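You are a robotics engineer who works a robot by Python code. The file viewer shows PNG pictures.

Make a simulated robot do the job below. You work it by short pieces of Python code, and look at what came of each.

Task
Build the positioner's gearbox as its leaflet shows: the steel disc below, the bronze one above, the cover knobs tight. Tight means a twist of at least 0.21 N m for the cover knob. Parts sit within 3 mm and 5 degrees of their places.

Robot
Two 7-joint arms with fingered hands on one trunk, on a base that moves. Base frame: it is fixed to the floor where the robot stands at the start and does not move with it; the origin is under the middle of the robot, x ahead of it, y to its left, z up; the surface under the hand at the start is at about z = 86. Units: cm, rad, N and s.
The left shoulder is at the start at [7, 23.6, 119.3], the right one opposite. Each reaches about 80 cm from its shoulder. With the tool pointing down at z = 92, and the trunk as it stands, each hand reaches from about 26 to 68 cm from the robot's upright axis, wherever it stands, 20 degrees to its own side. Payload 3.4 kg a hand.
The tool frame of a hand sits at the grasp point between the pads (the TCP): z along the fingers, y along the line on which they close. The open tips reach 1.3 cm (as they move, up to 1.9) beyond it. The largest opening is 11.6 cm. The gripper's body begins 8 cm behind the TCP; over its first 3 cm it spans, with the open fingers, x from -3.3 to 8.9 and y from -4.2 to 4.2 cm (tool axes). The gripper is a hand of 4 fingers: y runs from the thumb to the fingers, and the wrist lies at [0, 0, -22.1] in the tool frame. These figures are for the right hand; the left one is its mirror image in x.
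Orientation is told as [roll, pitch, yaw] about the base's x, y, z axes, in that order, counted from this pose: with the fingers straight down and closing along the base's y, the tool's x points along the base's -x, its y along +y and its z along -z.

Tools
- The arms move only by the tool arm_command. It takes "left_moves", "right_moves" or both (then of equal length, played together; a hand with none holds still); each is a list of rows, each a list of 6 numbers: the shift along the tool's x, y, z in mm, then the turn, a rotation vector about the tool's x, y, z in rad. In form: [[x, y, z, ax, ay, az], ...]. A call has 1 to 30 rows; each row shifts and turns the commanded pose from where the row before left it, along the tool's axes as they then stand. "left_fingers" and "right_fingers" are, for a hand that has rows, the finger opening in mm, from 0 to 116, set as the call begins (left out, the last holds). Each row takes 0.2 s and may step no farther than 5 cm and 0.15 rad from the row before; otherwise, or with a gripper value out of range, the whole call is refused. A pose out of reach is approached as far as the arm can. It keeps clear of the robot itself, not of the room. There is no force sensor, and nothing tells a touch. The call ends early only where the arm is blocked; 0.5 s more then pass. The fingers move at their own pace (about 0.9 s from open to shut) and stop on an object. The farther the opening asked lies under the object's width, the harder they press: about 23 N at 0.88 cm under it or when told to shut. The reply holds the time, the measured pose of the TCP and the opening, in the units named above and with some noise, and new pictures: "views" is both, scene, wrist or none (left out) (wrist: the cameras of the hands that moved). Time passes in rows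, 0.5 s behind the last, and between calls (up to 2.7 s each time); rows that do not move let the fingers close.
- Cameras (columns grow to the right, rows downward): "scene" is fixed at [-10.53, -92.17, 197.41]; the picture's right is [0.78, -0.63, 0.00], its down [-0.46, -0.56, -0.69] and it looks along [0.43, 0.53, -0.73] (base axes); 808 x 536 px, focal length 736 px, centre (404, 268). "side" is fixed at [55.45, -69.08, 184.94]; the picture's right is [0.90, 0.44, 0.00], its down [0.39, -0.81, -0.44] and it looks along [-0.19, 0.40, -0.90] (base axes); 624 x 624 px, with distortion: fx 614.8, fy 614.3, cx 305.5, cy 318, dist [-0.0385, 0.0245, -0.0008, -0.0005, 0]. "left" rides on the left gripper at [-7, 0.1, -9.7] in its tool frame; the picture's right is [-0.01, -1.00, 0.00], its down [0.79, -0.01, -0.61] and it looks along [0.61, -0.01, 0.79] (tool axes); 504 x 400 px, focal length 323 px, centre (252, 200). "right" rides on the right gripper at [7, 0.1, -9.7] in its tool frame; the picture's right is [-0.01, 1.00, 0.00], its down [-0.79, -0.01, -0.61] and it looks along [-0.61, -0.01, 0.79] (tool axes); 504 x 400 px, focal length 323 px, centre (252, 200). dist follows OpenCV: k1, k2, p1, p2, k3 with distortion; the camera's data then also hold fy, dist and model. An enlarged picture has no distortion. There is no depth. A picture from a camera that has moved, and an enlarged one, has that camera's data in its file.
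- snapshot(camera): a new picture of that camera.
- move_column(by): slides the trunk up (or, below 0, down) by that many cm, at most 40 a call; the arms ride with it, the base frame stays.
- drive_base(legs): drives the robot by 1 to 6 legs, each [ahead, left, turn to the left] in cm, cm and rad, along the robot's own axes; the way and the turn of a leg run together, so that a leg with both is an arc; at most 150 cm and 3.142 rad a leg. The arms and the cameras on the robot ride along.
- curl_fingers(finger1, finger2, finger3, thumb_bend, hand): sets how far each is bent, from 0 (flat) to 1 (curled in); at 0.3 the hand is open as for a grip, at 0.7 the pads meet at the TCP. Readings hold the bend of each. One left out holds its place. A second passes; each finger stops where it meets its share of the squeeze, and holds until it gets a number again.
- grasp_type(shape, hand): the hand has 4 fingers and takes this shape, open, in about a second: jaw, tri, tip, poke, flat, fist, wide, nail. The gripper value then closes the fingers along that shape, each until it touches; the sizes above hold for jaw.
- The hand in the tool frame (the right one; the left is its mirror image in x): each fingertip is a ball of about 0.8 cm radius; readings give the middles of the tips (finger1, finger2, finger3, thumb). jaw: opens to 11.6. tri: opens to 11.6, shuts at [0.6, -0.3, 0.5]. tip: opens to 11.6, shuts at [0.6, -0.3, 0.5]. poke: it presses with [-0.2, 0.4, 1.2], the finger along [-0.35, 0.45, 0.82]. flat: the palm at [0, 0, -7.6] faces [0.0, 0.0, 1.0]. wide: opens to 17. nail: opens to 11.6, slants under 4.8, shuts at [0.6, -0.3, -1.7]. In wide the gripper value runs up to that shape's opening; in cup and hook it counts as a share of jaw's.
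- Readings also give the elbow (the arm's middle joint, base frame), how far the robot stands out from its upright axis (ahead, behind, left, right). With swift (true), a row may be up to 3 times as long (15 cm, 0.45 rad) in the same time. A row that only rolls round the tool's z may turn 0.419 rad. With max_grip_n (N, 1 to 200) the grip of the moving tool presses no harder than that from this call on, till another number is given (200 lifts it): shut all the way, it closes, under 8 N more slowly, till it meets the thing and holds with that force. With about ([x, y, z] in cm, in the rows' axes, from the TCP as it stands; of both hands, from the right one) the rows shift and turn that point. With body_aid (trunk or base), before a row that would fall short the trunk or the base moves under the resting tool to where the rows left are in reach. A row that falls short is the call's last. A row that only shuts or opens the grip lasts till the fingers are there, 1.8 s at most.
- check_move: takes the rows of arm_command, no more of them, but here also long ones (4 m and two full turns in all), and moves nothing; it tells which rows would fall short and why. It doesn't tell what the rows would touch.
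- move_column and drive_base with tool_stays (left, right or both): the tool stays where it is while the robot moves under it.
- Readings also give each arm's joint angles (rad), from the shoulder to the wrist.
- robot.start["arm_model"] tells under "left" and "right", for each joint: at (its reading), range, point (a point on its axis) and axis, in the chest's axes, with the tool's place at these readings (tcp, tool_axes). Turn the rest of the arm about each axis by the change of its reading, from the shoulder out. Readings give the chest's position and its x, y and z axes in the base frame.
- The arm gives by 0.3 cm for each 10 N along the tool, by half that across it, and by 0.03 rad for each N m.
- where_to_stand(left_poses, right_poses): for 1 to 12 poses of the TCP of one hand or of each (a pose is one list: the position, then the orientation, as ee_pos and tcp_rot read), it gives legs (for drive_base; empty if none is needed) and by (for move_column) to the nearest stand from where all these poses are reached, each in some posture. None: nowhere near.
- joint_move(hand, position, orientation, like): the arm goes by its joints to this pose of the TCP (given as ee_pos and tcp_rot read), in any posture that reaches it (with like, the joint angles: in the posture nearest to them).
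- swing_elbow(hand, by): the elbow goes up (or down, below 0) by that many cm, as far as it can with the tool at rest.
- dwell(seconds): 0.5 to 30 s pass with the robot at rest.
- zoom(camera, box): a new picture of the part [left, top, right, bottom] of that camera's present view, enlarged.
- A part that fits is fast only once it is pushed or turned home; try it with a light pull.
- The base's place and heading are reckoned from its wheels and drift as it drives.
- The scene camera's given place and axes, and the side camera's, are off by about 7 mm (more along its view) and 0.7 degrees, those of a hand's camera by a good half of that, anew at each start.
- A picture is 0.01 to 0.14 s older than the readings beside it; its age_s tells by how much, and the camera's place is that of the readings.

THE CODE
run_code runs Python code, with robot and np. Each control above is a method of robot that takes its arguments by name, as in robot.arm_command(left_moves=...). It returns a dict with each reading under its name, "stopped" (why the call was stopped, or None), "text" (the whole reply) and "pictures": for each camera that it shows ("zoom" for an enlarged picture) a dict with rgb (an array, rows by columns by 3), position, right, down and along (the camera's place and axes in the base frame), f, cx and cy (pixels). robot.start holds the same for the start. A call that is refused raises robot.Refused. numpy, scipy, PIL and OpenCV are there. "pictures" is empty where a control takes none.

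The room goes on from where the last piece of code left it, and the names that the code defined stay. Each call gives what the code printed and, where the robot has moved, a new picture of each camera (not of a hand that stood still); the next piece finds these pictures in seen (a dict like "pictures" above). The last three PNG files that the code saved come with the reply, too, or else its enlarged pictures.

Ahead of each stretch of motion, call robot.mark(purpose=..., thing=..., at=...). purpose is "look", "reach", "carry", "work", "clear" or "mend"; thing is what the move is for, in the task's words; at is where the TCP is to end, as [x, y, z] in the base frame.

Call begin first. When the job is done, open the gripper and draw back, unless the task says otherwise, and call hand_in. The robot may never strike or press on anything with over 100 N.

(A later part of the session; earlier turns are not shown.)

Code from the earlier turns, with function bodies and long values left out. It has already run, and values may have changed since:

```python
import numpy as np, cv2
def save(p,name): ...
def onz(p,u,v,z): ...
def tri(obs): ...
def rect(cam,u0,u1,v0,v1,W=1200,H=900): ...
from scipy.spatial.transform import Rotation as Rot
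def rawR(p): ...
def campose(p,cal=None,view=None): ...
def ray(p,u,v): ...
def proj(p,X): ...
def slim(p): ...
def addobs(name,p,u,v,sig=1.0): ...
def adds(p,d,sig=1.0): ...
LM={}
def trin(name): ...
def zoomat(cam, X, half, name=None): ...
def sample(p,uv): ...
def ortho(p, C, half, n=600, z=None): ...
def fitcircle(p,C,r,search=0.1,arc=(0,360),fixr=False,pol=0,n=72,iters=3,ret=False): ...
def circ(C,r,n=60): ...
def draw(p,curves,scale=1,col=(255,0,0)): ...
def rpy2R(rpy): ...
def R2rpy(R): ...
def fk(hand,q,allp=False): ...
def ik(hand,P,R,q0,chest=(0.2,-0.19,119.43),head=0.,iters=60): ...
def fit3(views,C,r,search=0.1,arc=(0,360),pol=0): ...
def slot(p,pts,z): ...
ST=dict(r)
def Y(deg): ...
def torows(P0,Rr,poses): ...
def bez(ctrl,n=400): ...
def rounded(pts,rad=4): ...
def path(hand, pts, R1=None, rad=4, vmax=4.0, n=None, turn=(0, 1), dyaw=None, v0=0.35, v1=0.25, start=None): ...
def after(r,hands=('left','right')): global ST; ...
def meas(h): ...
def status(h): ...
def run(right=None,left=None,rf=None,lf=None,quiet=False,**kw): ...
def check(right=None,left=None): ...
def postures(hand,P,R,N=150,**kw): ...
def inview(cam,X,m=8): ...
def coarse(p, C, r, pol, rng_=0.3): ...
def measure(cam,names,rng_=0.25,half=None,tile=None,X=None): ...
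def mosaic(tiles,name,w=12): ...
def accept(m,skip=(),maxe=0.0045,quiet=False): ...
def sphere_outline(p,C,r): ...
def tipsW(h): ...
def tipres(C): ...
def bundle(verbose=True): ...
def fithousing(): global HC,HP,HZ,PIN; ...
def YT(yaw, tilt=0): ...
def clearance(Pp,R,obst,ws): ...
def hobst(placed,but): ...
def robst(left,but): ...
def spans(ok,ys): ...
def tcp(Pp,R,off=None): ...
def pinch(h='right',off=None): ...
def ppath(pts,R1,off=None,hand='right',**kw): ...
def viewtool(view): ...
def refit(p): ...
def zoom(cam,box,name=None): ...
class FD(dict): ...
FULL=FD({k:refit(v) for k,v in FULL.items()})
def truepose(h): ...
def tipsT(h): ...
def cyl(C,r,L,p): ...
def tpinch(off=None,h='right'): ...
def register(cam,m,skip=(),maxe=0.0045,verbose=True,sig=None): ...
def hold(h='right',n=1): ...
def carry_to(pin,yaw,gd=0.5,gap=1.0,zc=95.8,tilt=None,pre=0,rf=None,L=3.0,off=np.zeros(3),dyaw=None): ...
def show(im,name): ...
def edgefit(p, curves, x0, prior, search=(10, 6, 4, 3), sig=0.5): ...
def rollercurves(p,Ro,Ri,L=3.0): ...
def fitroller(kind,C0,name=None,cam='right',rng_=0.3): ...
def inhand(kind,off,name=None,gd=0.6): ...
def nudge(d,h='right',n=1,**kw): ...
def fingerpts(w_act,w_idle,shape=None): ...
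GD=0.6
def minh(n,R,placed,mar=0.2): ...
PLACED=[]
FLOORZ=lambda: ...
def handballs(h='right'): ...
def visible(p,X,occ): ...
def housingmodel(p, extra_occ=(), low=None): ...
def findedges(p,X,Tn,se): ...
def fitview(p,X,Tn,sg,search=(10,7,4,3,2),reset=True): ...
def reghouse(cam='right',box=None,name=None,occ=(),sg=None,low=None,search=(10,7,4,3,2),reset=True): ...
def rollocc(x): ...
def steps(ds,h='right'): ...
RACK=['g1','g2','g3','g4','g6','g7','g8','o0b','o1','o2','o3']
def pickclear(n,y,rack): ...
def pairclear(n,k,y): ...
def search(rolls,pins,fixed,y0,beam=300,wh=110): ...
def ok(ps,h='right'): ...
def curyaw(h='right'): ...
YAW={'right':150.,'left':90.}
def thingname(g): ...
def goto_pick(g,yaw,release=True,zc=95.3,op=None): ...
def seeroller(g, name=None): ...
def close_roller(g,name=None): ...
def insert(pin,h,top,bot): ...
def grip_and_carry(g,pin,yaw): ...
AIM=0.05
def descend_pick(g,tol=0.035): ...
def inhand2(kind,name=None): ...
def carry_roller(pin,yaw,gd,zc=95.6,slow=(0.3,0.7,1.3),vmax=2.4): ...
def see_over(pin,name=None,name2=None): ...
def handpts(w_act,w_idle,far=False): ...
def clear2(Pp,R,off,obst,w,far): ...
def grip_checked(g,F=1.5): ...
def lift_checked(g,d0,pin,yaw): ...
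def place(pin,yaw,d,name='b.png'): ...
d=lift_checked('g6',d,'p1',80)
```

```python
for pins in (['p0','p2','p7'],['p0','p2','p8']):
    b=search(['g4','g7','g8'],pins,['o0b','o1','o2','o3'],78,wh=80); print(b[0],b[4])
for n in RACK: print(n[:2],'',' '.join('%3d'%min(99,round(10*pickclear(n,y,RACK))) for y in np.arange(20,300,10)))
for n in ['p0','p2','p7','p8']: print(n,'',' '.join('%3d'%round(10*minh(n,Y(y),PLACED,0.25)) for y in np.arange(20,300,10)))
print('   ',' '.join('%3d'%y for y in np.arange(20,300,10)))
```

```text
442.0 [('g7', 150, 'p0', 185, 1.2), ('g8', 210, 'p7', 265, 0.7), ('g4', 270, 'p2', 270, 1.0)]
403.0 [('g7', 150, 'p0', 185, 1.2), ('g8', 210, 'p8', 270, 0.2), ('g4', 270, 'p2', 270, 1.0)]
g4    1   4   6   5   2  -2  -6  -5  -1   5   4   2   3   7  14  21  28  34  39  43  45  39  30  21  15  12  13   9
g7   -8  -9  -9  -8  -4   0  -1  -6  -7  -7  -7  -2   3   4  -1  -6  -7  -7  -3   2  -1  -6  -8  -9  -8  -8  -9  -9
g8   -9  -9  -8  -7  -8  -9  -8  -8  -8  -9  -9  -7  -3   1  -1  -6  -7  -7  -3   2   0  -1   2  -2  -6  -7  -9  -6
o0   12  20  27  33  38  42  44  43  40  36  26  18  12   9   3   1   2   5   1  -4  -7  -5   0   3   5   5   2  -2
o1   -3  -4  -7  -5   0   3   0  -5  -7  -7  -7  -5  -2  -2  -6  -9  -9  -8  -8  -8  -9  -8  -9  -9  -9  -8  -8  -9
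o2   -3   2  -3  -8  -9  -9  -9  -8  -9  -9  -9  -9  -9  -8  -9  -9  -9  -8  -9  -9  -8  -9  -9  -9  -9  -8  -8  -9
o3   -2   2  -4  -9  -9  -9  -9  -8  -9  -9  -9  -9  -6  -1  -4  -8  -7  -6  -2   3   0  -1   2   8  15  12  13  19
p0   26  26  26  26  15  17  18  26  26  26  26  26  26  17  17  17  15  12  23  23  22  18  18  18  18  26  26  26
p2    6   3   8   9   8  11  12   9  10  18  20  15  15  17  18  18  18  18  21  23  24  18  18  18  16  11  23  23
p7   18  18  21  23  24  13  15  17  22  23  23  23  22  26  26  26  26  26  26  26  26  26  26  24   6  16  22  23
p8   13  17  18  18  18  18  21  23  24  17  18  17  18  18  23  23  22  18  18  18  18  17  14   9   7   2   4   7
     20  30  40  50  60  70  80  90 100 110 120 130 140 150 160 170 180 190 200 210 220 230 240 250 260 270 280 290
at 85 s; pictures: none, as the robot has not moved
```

```python
def place(pin,yaw,d,name='b.png'):
    carry_roller(pin,yaw,d[2])
    top,bot,inl,x=see_over(pin,name)
    if inl<0.5 or np.abs((bot-PIN[pin])[:2]).max()>0.45 or np.abs(x[3:]).max()>0.06: raise RuntimeError('check before inserting')
    h=minh(pin,Y(yaw),PLACED,0.25); print('h',h)
    if h>2.05: raise RuntimeError('too high')
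    insert(pin,h,top,bot); x,d2,t,inl=inhand2(pin[0],'a.png')
    if inl>0.55 and (abs(d2[2]-d[2])>0.2 or np.abs(t).max()>0.08): raise RuntimeError('did not slide on')
    PLACED.append(pin)
goto_pick('g4',112)
d=grip_checked('g4')
d=lift_checked('g4',d,'p2',92); RACK.remove('g4')
place('p2',93,d)
```

```text
right t 91.3 pos [ 32.99 -41.29  89.28] rpy [-0.001, 0.002, 1.954] err [ 0.06  0.01 -0.11] [-0.001 -0.002 -0.001] w 2.13 stop None
   tips [[1.96, 1.82, -1.66], [-2.0, 1.81, -1.63], [-1.94, -1.91, -1.78], [1.87, -1.87, -1.72]] q [0.962, 1.758, -1.279, 2.171, -1.662, 1.251, 0.061] chest [0.26, -0.07, 119.14]
g4 rel pinch (away,left,up) [ 0.018  0.039 -1.277] dz radius-vs-model 0.04 tilt [ 0.002 -0.008] fit 0.44 0.8
g4 rel pinch (away,left,up) [ 0.01  -0.012  0.576] dz radius-vs-model 0.01 tilt [ 0.    -0.008] fit 0.37 0.77
g4 rel pinch (away,left,up) [-0.001 -0.003  0.595] dz radius-vs-model 0.02 tilt [-0.    -0.009] fit 0.36 0.74
g4 rel pinch (away,left,up) [-0.003  0.006  0.592] dz radius-vs-model 0.01 tilt [-0.    -0.009] fit 0.4 0.76
q before 0.37
t 94.2 rel [-0.018 -0.009  0.588] q 0.353 tilt [-0.009  0.001] fit 0.37 0.79 w 0.73
Traceback (most recent call last):
  File "code62", line 12, in <module>
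    d=grip_checked('g4')
  File "code58", line 7, in grip_checked
    if abs(d[0]-AIM)>0.06 or not -0.01<q1-q0<0.1 or inl<0.55 or np.abs(t).max()>0.05: raise RuntimeError('shifted on closing')
                                                                                      ^^^^^^^^^^^^^^^^^^^^^^^^^^^^^^^^^^^^^^^^
RuntimeError: shifted on closing
at 94 s; pictures: scene, right, side, 486_zoom.png, 489_zoom.png, 492_zoom.png
```

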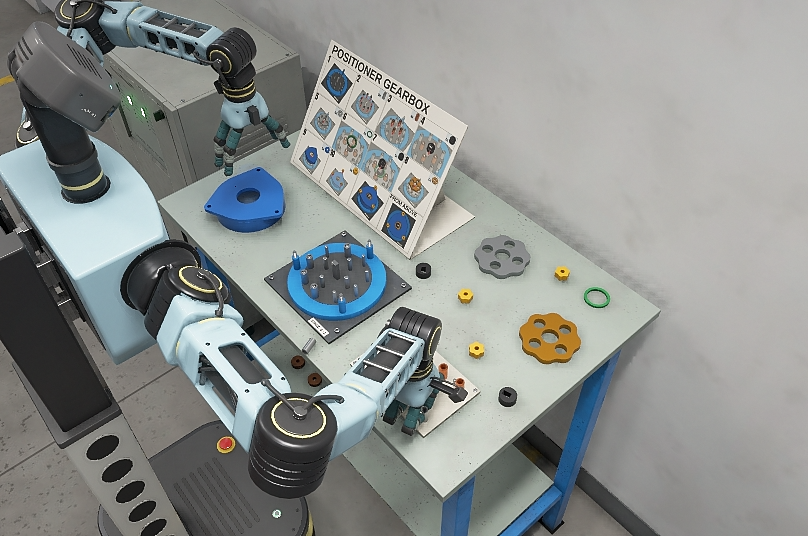

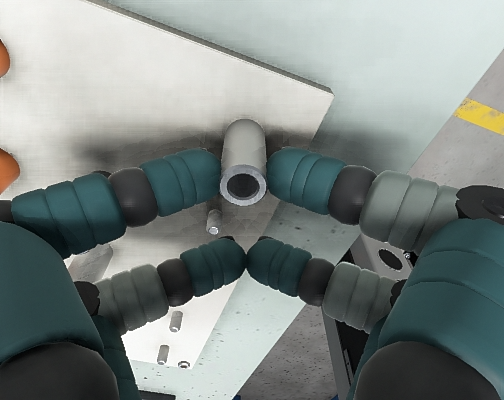

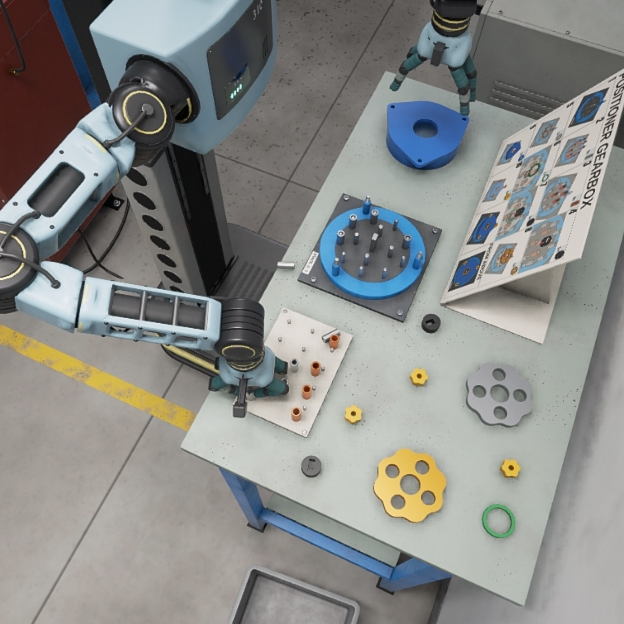

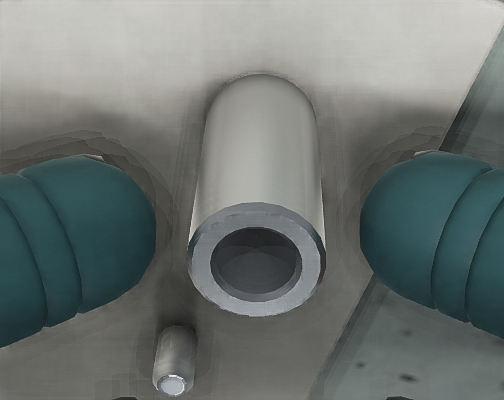

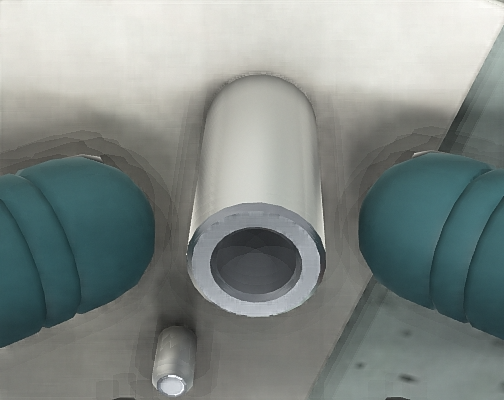

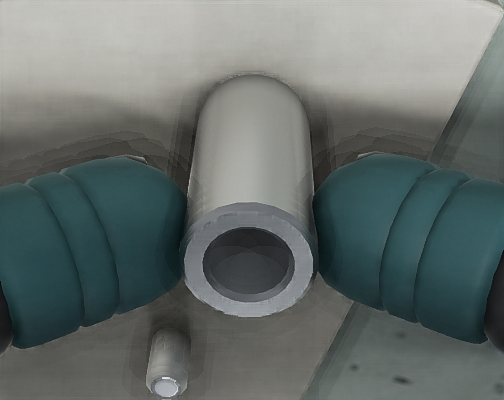

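```python
AIM=0.06
def recentre(g,op=None):
    a=np.radians(YAW['right']); u=np.array([np.cos(a),np.sin(a),0]); w=1.4 if g[0]=='g' else 1.6
    d,dl=seeroller(g)
    run(hold()+steps([u*(dl[0]-AIM)*1.1]),rf=10*(w+0.5),quiet=True)
    d,dl=seeroller(g)
    if abs(dl[0]-AIM)>0.03: nudge(u*(dl[0]-AIM),quiet=True); d,dl=seeroller(g)
    return dl
def close_checked(g,dl,F=1.5):
    q0=dl[0]+0.63*dl[2]; print('q before',round(q0,3))
    if abs(dl[0]-AIM)>0.045: raise RuntimeError('not centred')
    run(hold(),rf=0,max_grip_n=F,quiet=True); x,d,t,inl=inhand2(g[0]); q1=d[0]+0.63*d[2]
    if abs(d[0]-AIM)>0.06 or not -0.015<q1-q0<0.1 or inl<0.55 or np.abs(t).max()>0.05: raise RuntimeError('shifted on closing')
    return d
def descend_pick(g,tol=0.035):
    a=np.radians(YAW['right']); aim=np.array([AIM*np.cos(a),AIM*np.sin(a),GD])
    d,dl=seeroller(g); d=d-aim
    run(steps([d*[1,1,0.3],d*[1,1,0.7],d]),quiet=True)
    for k in range(4):
        d,dl=seeroller(g)
        if k<3 and (abs(dl[0]-AIM)>tol or abs(dl[1])>0.1 or abs(dl[2]-GD)>0.15): e=d-aim; nudge(e*(1+0.03/max(0.04,np.linalg.norm(e))),quiet=True)
        else: break
    return dl
def grip_checked(g,F=1.5): return close_checked(g,descend_pick(g),F)
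dl=recentre('g4'); d=close_checked('g4',dl)
d=lift_checked('g4',d,'p2',92); RACK.remove('g4')
place('p2',93,d)
```

```text
g4 rel pinch (away,left,up) [-0.016 -0.01   0.588] dz radius-vs-model -0.0 tilt [ 0.003 -0.01 ] fit 0.38 0.79
g4 rel pinch (away,left,up) [ 0.007 -0.062  0.572] dz radius-vs-model -0.0 tilt [ 0.   -0.01] fit 0.36 0.76
g4 rel pinch (away,left,up) [ 0.135 -0.027  0.581] dz radius-vs-model 0.06 tilt [ 0.003 -0.011] fit 0.43 0.74
q before 0.501
Traceback (most recent call last):
  File "code63", line 26, in <module>
    dl=recentre('g4'); d=close_checked('g4',dl)
                         ~~~~~~~~~~~~~^^^^^^^^^
  File "code63", line 12, in close_checked
    if abs(dl[0]-AIM)>0.045: raise RuntimeError('not centred')
                             ^^^^^^^^^^^^^^^^^^^^^^^^^^^^^^^^^
RuntimeError: not centred
at 96 s; pictures: scene, right, side, 494_zoom.png, 497_zoom.png, 500_zoom.png
```

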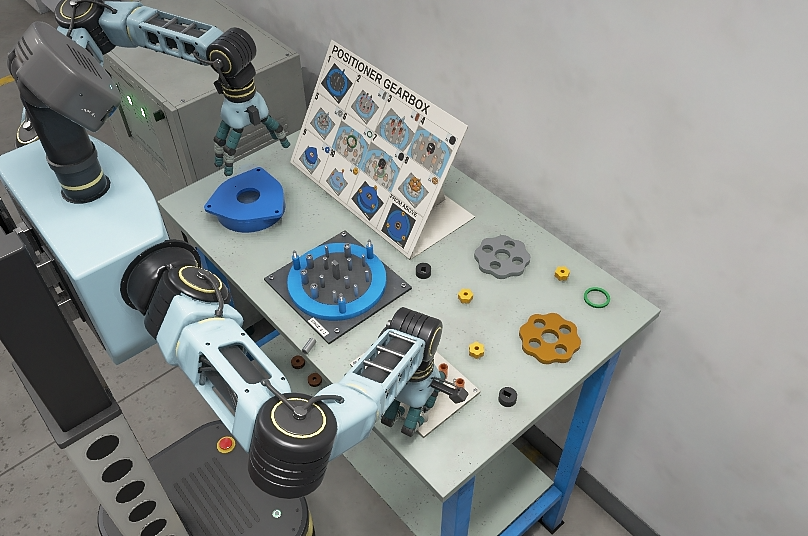

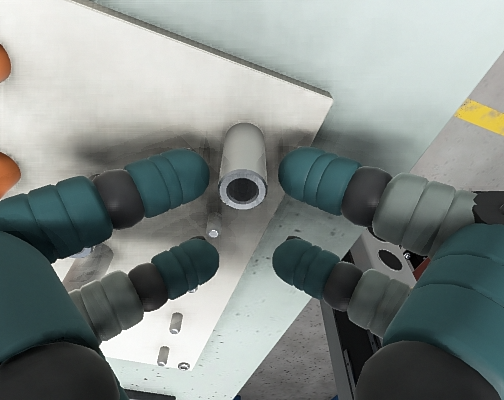

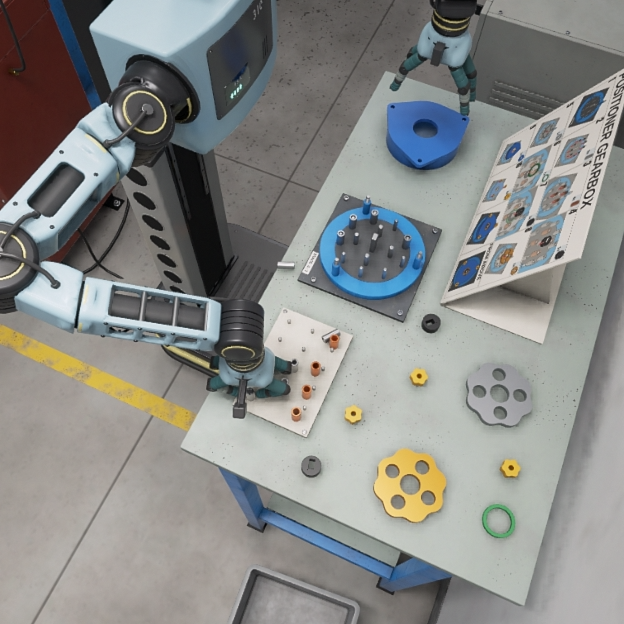

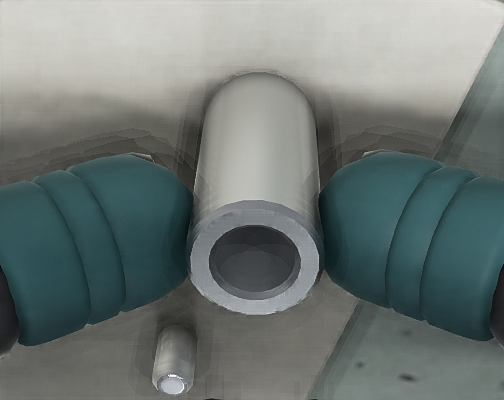

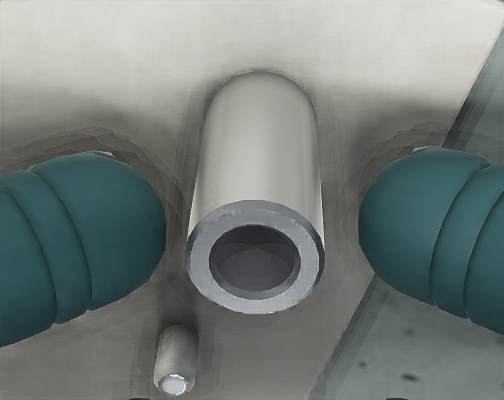

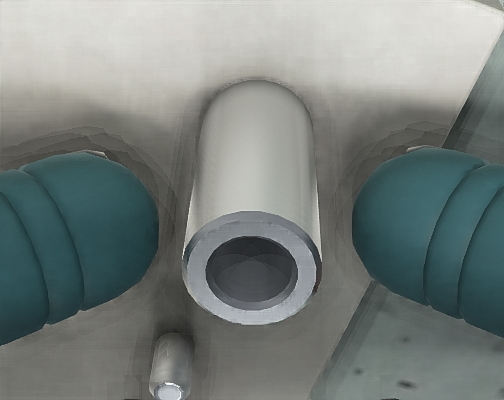

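```python
run(hold(),rf=0,max_grip_n=1.2,quiet=True); x,d0,t,inl=inhand2('g'); print(ST['right_fingertips'])
robot.mark(purpose='carry',thing='grey roller',at=tcp(PIN['p2'],Y(93)).tolist())
nudge([0,0,0.55],n=3,quiet=True); x,d,t,inl=inhand2('g','a.png')
```

```text
t 96.9 rel [0.135 0.037 0.662] q 0.553 tilt [-0.02  -0.012] fit 0.39 0.76 w 0.71
[[1.91, 1.5, -1.67], [-1.85, 0.73, -1.7], [-1.93, -0.77, -1.69], [1.93, -1.49, -1.65]]
t 97.9 rel [0.12  0.052 0.655] q 0.533 tilt [0.006 0.011] fit 0.3 0.89 w 0.64
at 98 s; pictures: scene, right, side, a.png
```

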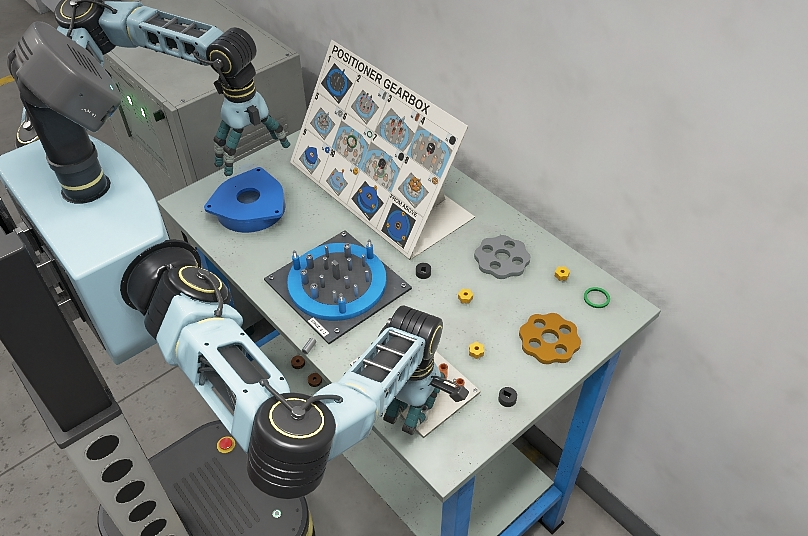

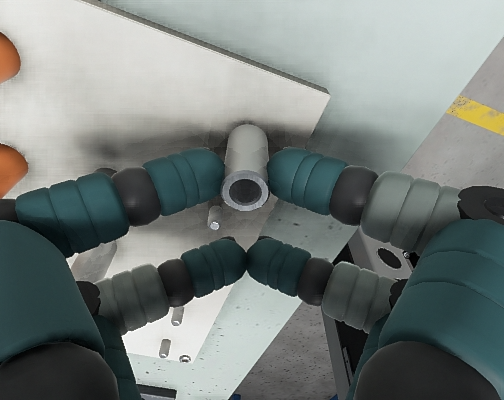

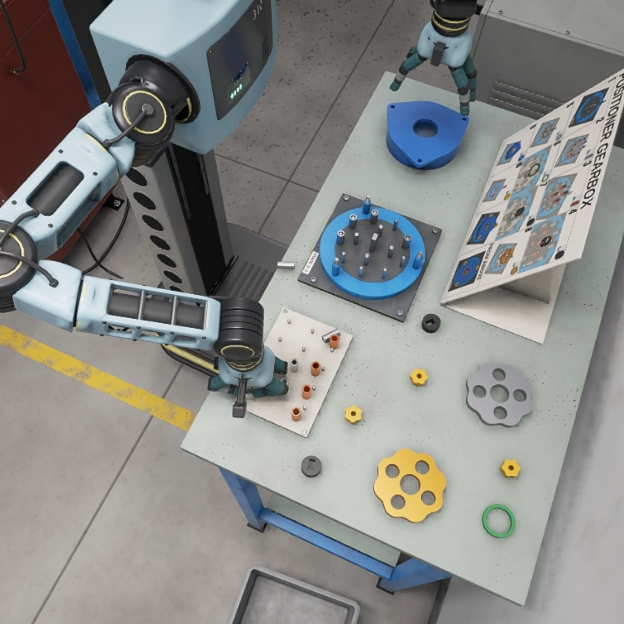

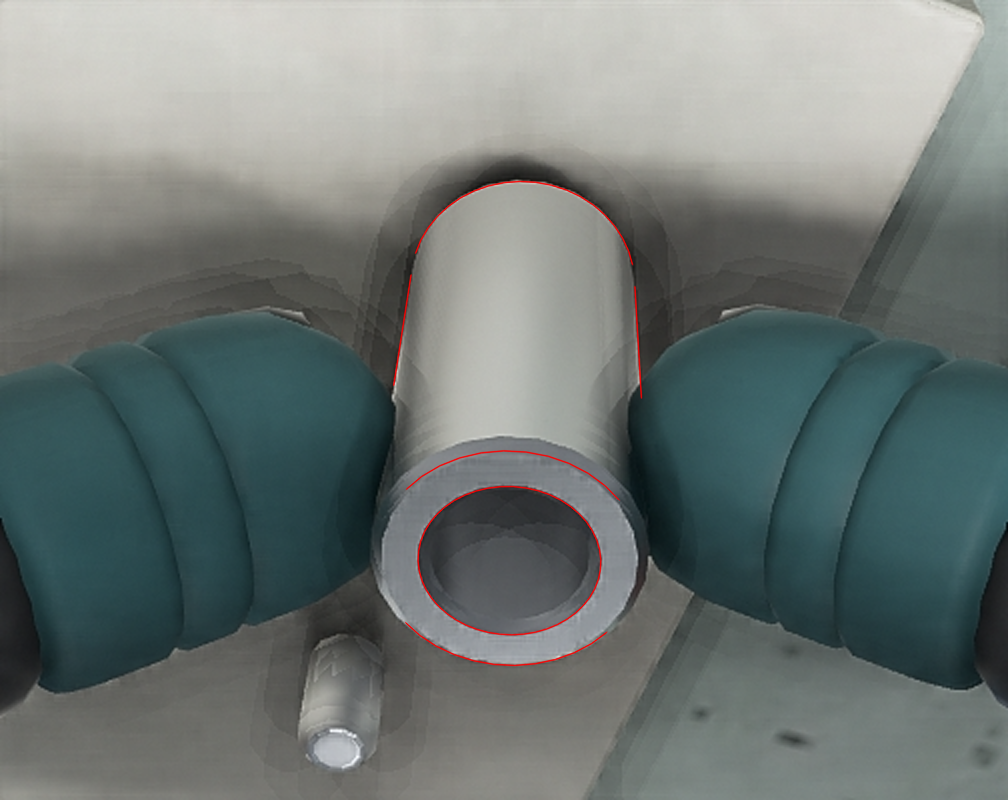

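```python
RACK.remove('g4'); place('p2',93,d)
```

```text
right t 104.6 pos [42.46 -0.48 92.48] rpy [0.003, -0.002, 1.627] err [-0.08  0.07  0.  ] [0.002 0.003 0.004] w 0.64 stop None
   tips [[1.94, 1.44, -1.61], [-1.85, 0.68, -1.74], [-1.93, -0.73, -1.81], [1.87, -1.3, -1.71]] q [1.225, 0.307, -1.34, 1.703, -1.883, 1.726, 1.278] chest [0.31, 0.09, 119.37]
t 104.6 rel [0.18  0.037 0.598] q 0.557 tilt [-0.043  0.022] fit 0.34 0.73 w 0.64
housing reg right [-0.073 -0.083 -0.056 -0.     0.     0.001] n 89 med 0.23 inl 0.93
top-pin [-0.04   0.151  3.736] bottom-pin [-0.099  0.017  0.736]
h 0.9
right t 106.2 pos [42.61 -0.49 89.65] rpy [0.005, -0.001, 1.627] err [-0.01  0.11  0.01] [0.001 0.005 0.004] w 0.64 stop None
   tips [[1.94, 1.44, -1.61], [-1.85, 0.68, -1.74], [-1.93, -0.73, -1.81], [1.87, -1.3, -1.71]] q [1.187, 0.311, -1.379, 1.682, -1.927, 1.674, 1.262] chest [0.32, 0.08, 119.37]
t 106.2 rel [0.169 0.039 0.6  ] q 0.547 tilt [-0.056  0.002] fit 0.24 0.86 w 0.64
at 106 s; pictures: scene, right, side, b.png, a.png
```

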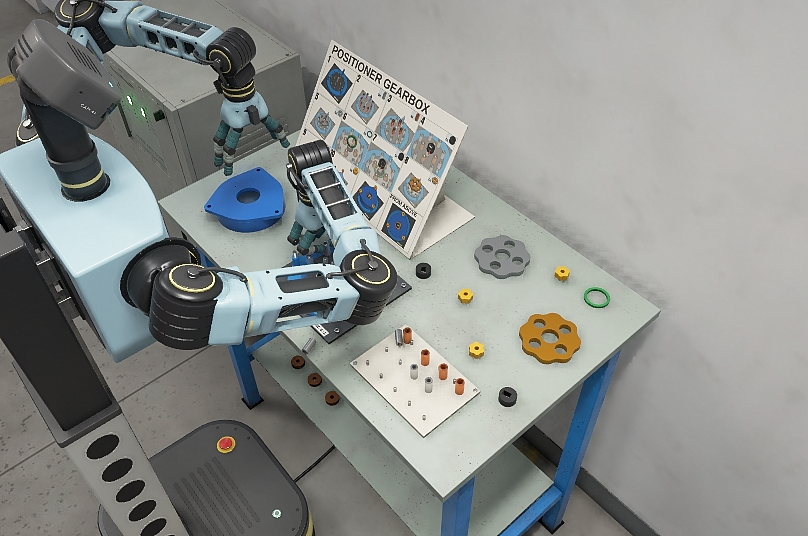

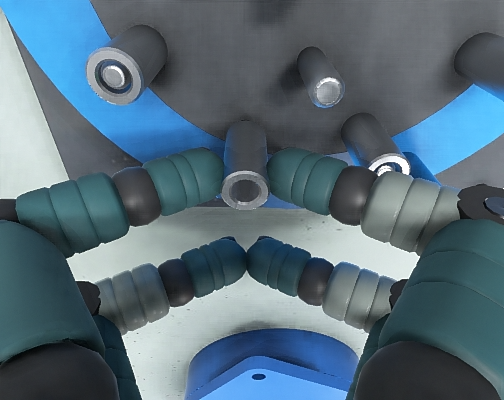

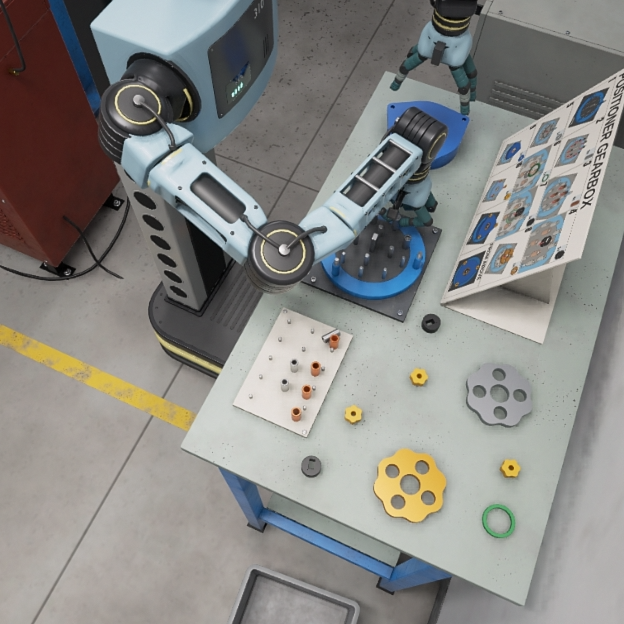

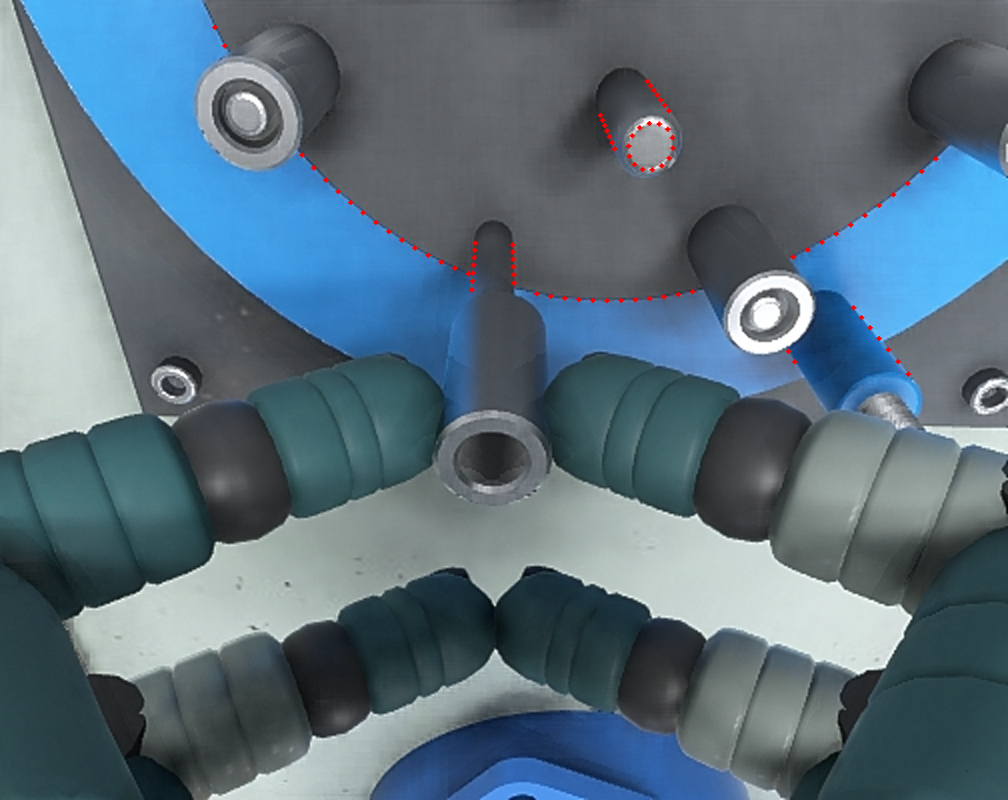

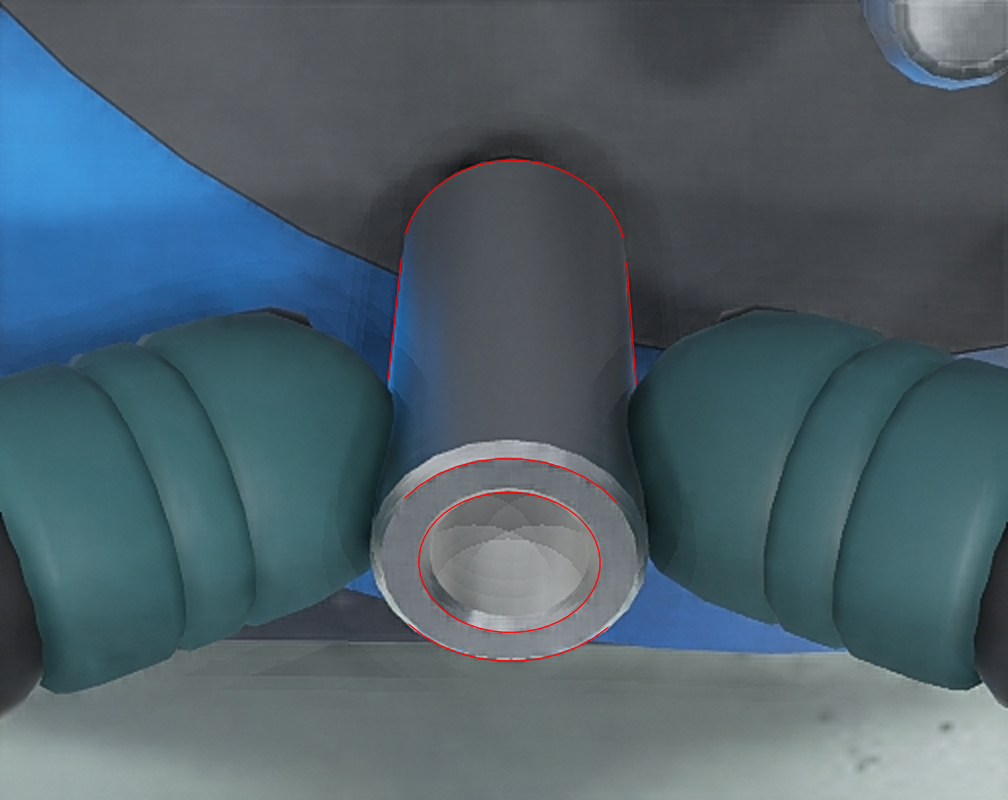

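```python
AIM=0.08; FG=1.3
def close_checked(g,dl,F=None):
    q0=dl[0]+0.63*dl[2]
    if abs(dl[0]-AIM)>0.075: raise RuntimeError('not centred')
    run(hold(),rf=0,max_grip_n=F or FG,quiet=True); x,d,t,inl=inhand2(g[0]); q1=d[0]+0.63*d[2]
    if abs(d[0]-AIM)>0.09 or not -0.03<q1-q0<0.1 or inl<0.55 or np.abs(t).max()>0.05: raise RuntimeError('shifted on closing')
    return d
def grip_checked(g,F=None): return close_checked(g,descend_pick(g,0.06),F)
def lift_checked(g,d0,pin,yaw):
    robot.mark(purpose='carry',thing=thingname(g),at=tcp(PIN[pin],Y(yaw)).tolist())
    nudge([0,0,0.55],n=3,quiet=True); x,d,t,inl=inhand2(g[0])
    if abs((d[0]+0.63*d[2])-(d0[0]+0.63*d0[2]))>0.04 or abs(d[0]-AIM)>0.095: raise RuntimeError('drifting')
    return d
print([(y,round(pickclear('g7',y,RACK),2)) for y in range(135,160,5)],[(y,minh('p0',Y(y),PLACED,0.25)) for y in range(175,196,5)])
goto_pick('g7',146)
d=grip_checked('g7')
d=lift_checked('g7',d,'p0',188); RACK.remove('g7')
place('p0',188,d)
```

```text
[(135, np.float64(0.06)), (140, np.float64(0.33)), (145, np.float64(0.59)), (150, np.float64(0.41)), (155, np.float64(0.14))] [(175, np.float64(1.5)), (180, np.float64(1.5)), (185, np.float64(1.3)), (190, np.float64(1.2000000000000002)), (195, np.float64(1.9000000000000001))]
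right t 111.3 pos [ 36.45 -34.32  89.34] rpy [-0.002, -0.004, 2.547] err [ 0.09 -0.03 -0.05] [ 0.004  0.002 -0.001] w 2.09 stop None
   tips [[1.94, 1.93, -1.69], [-1.9, 1.85, -1.72], [-1.88, -1.87, -1.79], [1.78, -1.93, -1.68]] q [1.0, 1.503, -1.251, 2.173, -1.742, 1.384, -0.297] chest [0.12, -0.12, 119.42]
g7 rel pinch (away,left,up) [ 0.021  0.124 -1.315] dz radius-vs-model 0.01 tilt [-0.006  0.004] fit 0.21 0.82
g7 rel pinch (away,left,up) [0.045 0.02  0.511] dz radius-vs-model -0.13 tilt [ 0.004 -0.004] fit 0.45 0.78
t 113.6 rel [-0.192  0.048  0.601] q 0.186 tilt [ 0.036 -0.023] fit 0.74 0.51 w 0.77
Traceback (most recent call last):
  File "code66", line 17, in <module>
    d=grip_checked('g7')
  File "code66", line 9, in grip_checked
    def grip_checked(g,F=None): return close_checked(g,descend_pick(g,0.06),F)
                                       ~~~~~~~~~~~~~^^^^^^^^^^^^^^^^^^^^^^^^^^
  File "code66", line 7, in close_checked
    if abs(d[0]-AIM)>0.09 or not -0.03<q1-q0<0.1 or inl<0.55 or np.abs(t).max()>0.05: raise RuntimeError('shifted on closing')
                                                                                      ^^^^^^^^^^^^^^^^^^^^^^^^^^^^^^^^^^^^^^^^
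RuntimeError: shifted on closing
at 114 s; pictures: scene, right, side, 523_zoom.png, 526_zoom.png, 529_zoom.png
```

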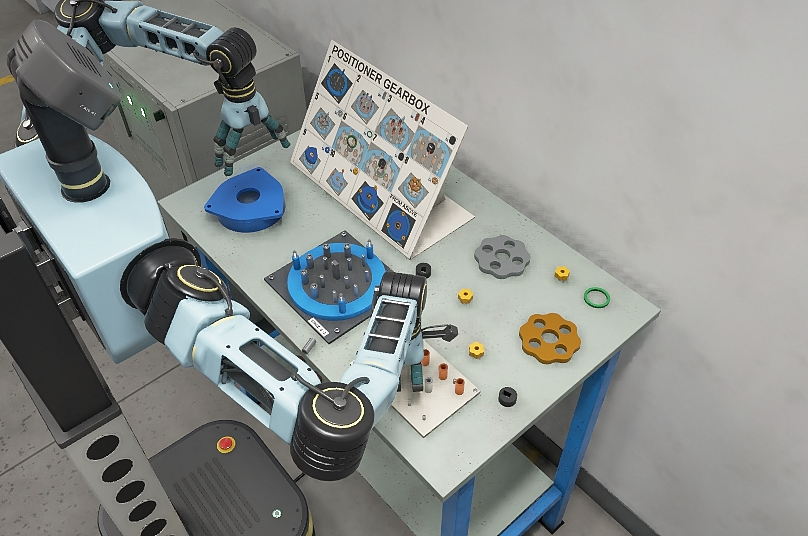

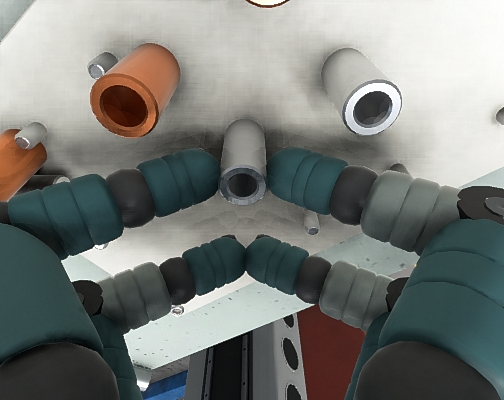

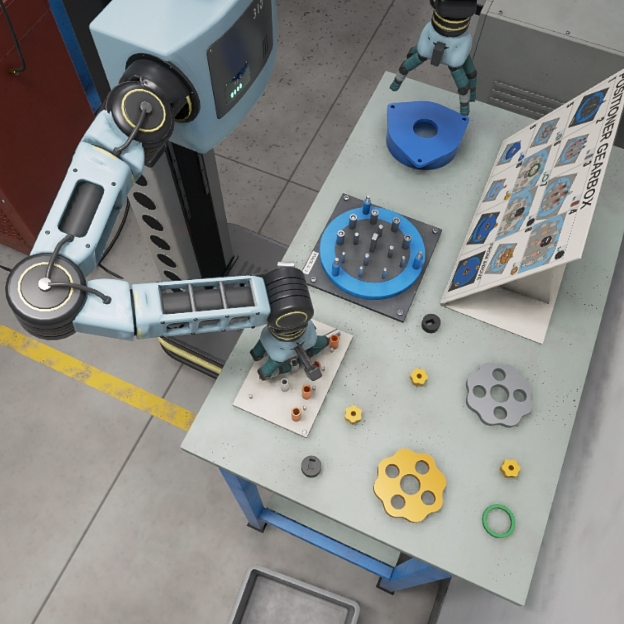

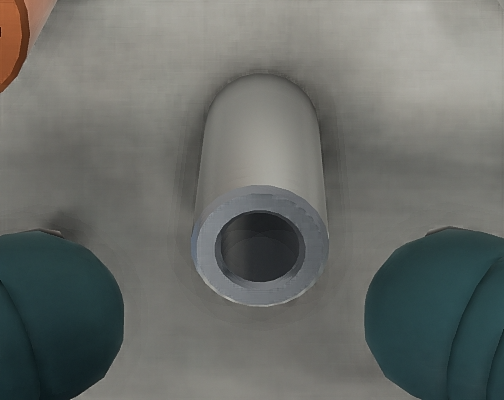

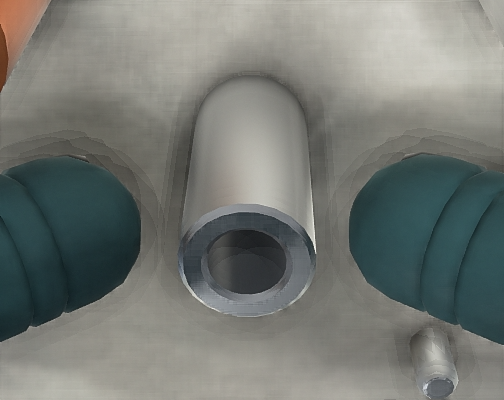

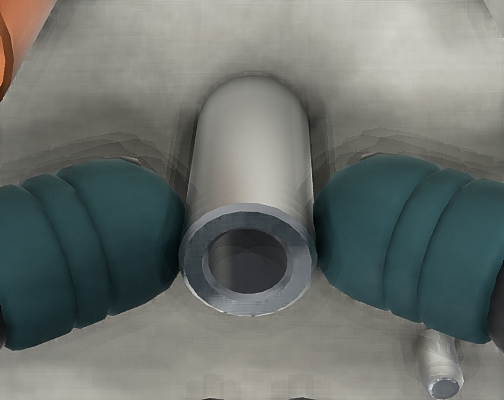

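```python
def fitroller(kind,C0,name=None,cam='right',rng_=0.3):
    Ro,Ri=(0.698,0.452) if kind in'gp' else (0.798,0.552)
    p=zoomat(cam,np.array(C0)-[0,0,1.3],2.2); o,_=campose(p); f=rollercurves(p,Ro,Ri); best=None
    starts=[np.array(C0,float)]
    for r_ in (Ri,Ro-0.045,Ro-0.02):
        c=coarse(p,C0,r_,0,rng_); starts.append(c)
        c,rr,e=fitcircle(p,c,r_,0.05); starts.append(o+(c-o)*np.clip(r_/rr,0.975,1.025))
    for c in starts:
        x,e,inl=edgefit(p,f,np.r_[c,0,0],np.array([.3,.3,.3,.1,.1]),search=(7,5,3,2))
        if best is None or inl-0.2*e>best[2]-0.2*best[1]: best=(x,e,inl)
    if name: show(draw(p,f(best[0]),2),name)
    return best
x,d,t,inl=inhand2('g','a.png')
```

```text
t 113.6 rel [ 0.075 -0.026  0.46 ] q 0.364 tilt [-0.004  0.002] fit 0.43 0.81 w 0.77
at 114 s; pictures: a.png
```

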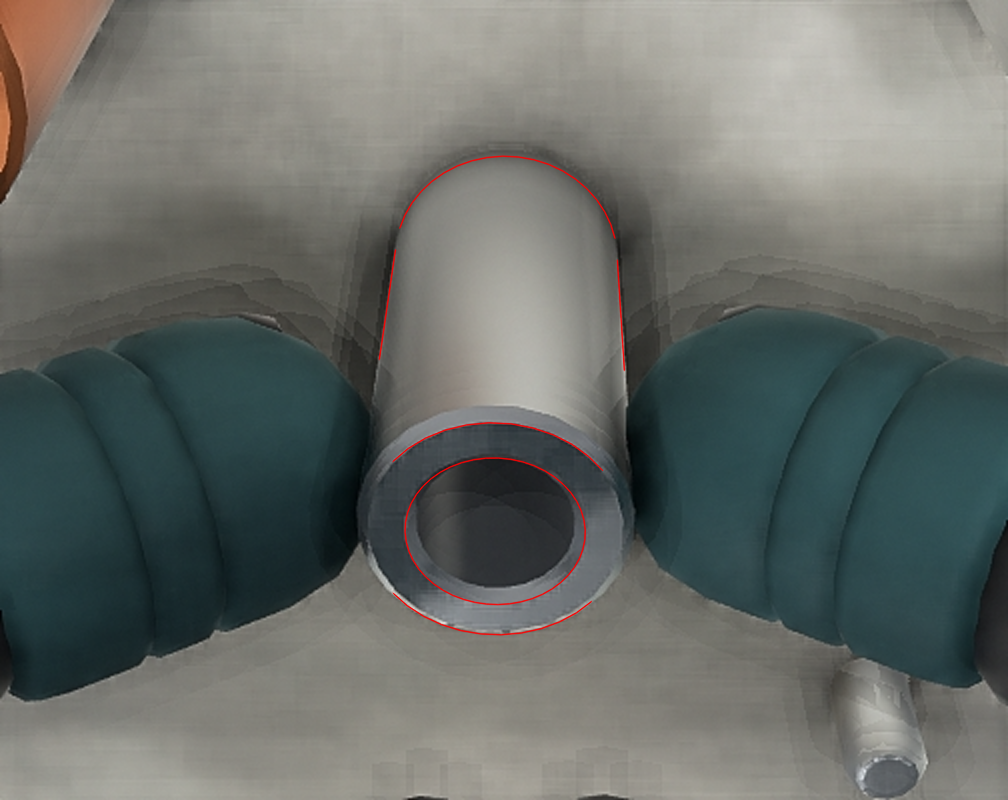

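```python
m=measure('right',['g8','o1']); print({n:(round(float(v[2]),4),round(v[3],4)) for n,v in m.items()})
register('right',m,sig=[.1,.1,.1,.002,.002,.002])
o,_=campose(FULL['right']); x,d,t,inl=inhand2('g'); top=o+(x[:3]-o)*(LM['g7'][2]-o[2])/(x[2]-o[2])
a=np.radians(146); print(Rot.from_euler('z',a).as_matrix().T@(top-tpinch()),top-LM['g7'])
```

```text
{'g8': (0.4489, 0.0009), 'o1': (0.5477, 0.0011)}
reg right [ 0.035  0.025 -0.099 -0.     0.     0.   ] {'g8': [0.2, 0.1], 'o1': [-0.1, -0.1]}
t 113.6 rel [ 0.072 -0.026  0.462] q 0.364 tilt [-0.004  0.002] fit 0.46 0.81 w 0.77
[ 0.0439 -0.0248  0.5024] [0.0272 0.0368 0.    ]
at 114 s; pictures: 532_zoom.png, 533_zoom.png, 534_zoom.png
```

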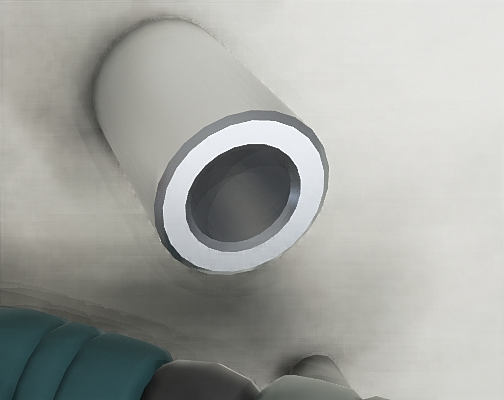

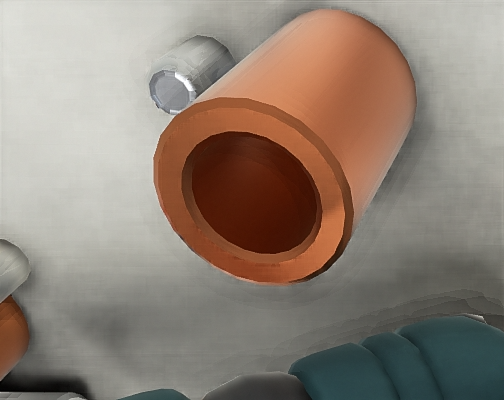

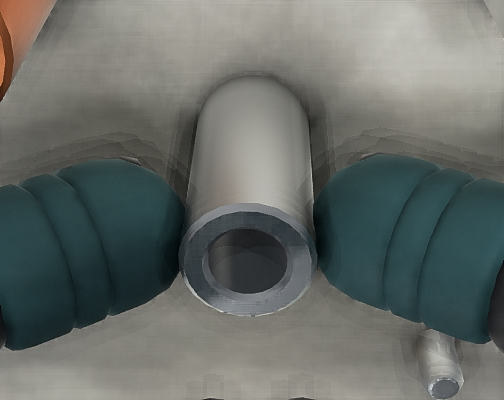

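```python
d=lift_checked('g7',d,'p0',188); RACK.remove('g7')
place('p0',188,d)
```

```text
t 114.7 rel [0.02  0.001 0.46 ] q 0.31 tilt [0.04  0.002] fit 0.27 0.75 w 0.66
Traceback (most recent call last):
  File "code69", line 2, in <module>
    d=lift_checked('g7',d,'p0',188); RACK.remove('g7')
  File "code66", line 13, in lift_checked
    if abs((d[0]+0.63*d[2])-(d0[0]+0.63*d0[2]))>0.04 or abs(d[0]-AIM)>0.095: raise RuntimeError('drifting')
                                                                             ^^^^^^^^^^^^^^^^^^^^^^^^^^^^^^
RuntimeError: drifting
at 115 s; pictures: scene, right, side, 537_zoom.png
```

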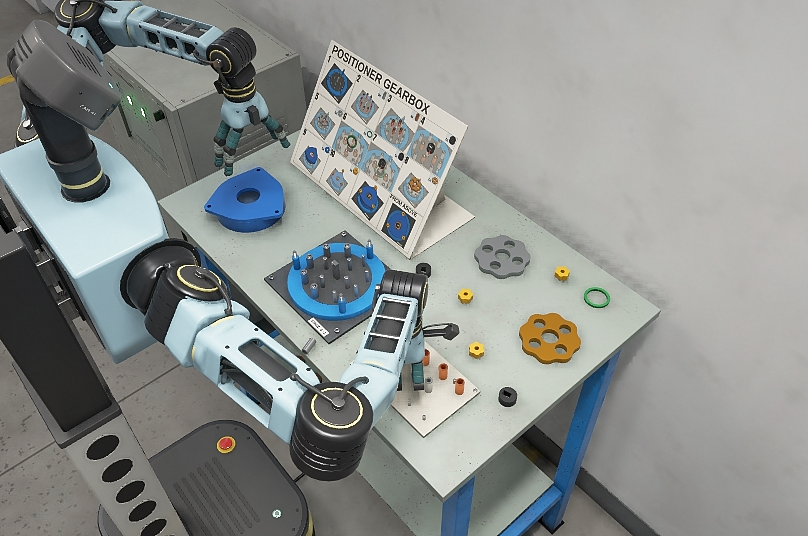

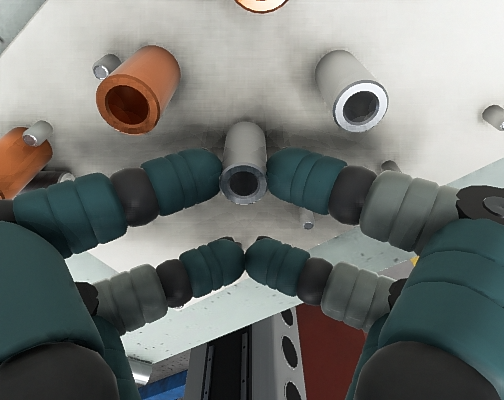

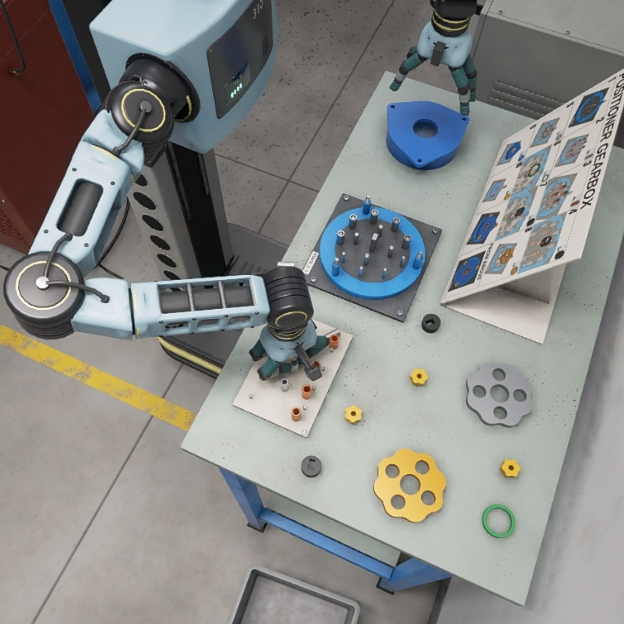

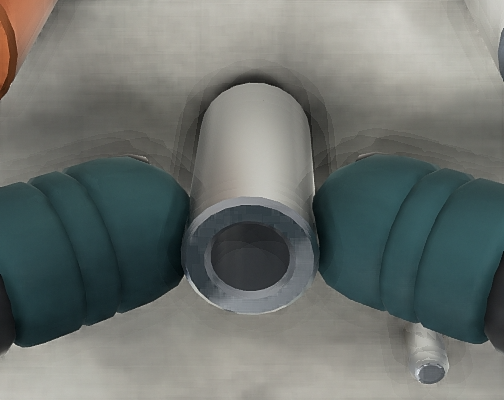

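```python
r=robot.dwell(seconds=1.0); after(r); x,d,t,inl=inhand2('g','a.png')
```

```text
t 115.7 rel [0.019 0.002 0.464] q 0.311 tilt [0.04  0.001] fit 0.26 0.78 w 0.66
at 116 s; pictures: scene, side, a.png
```

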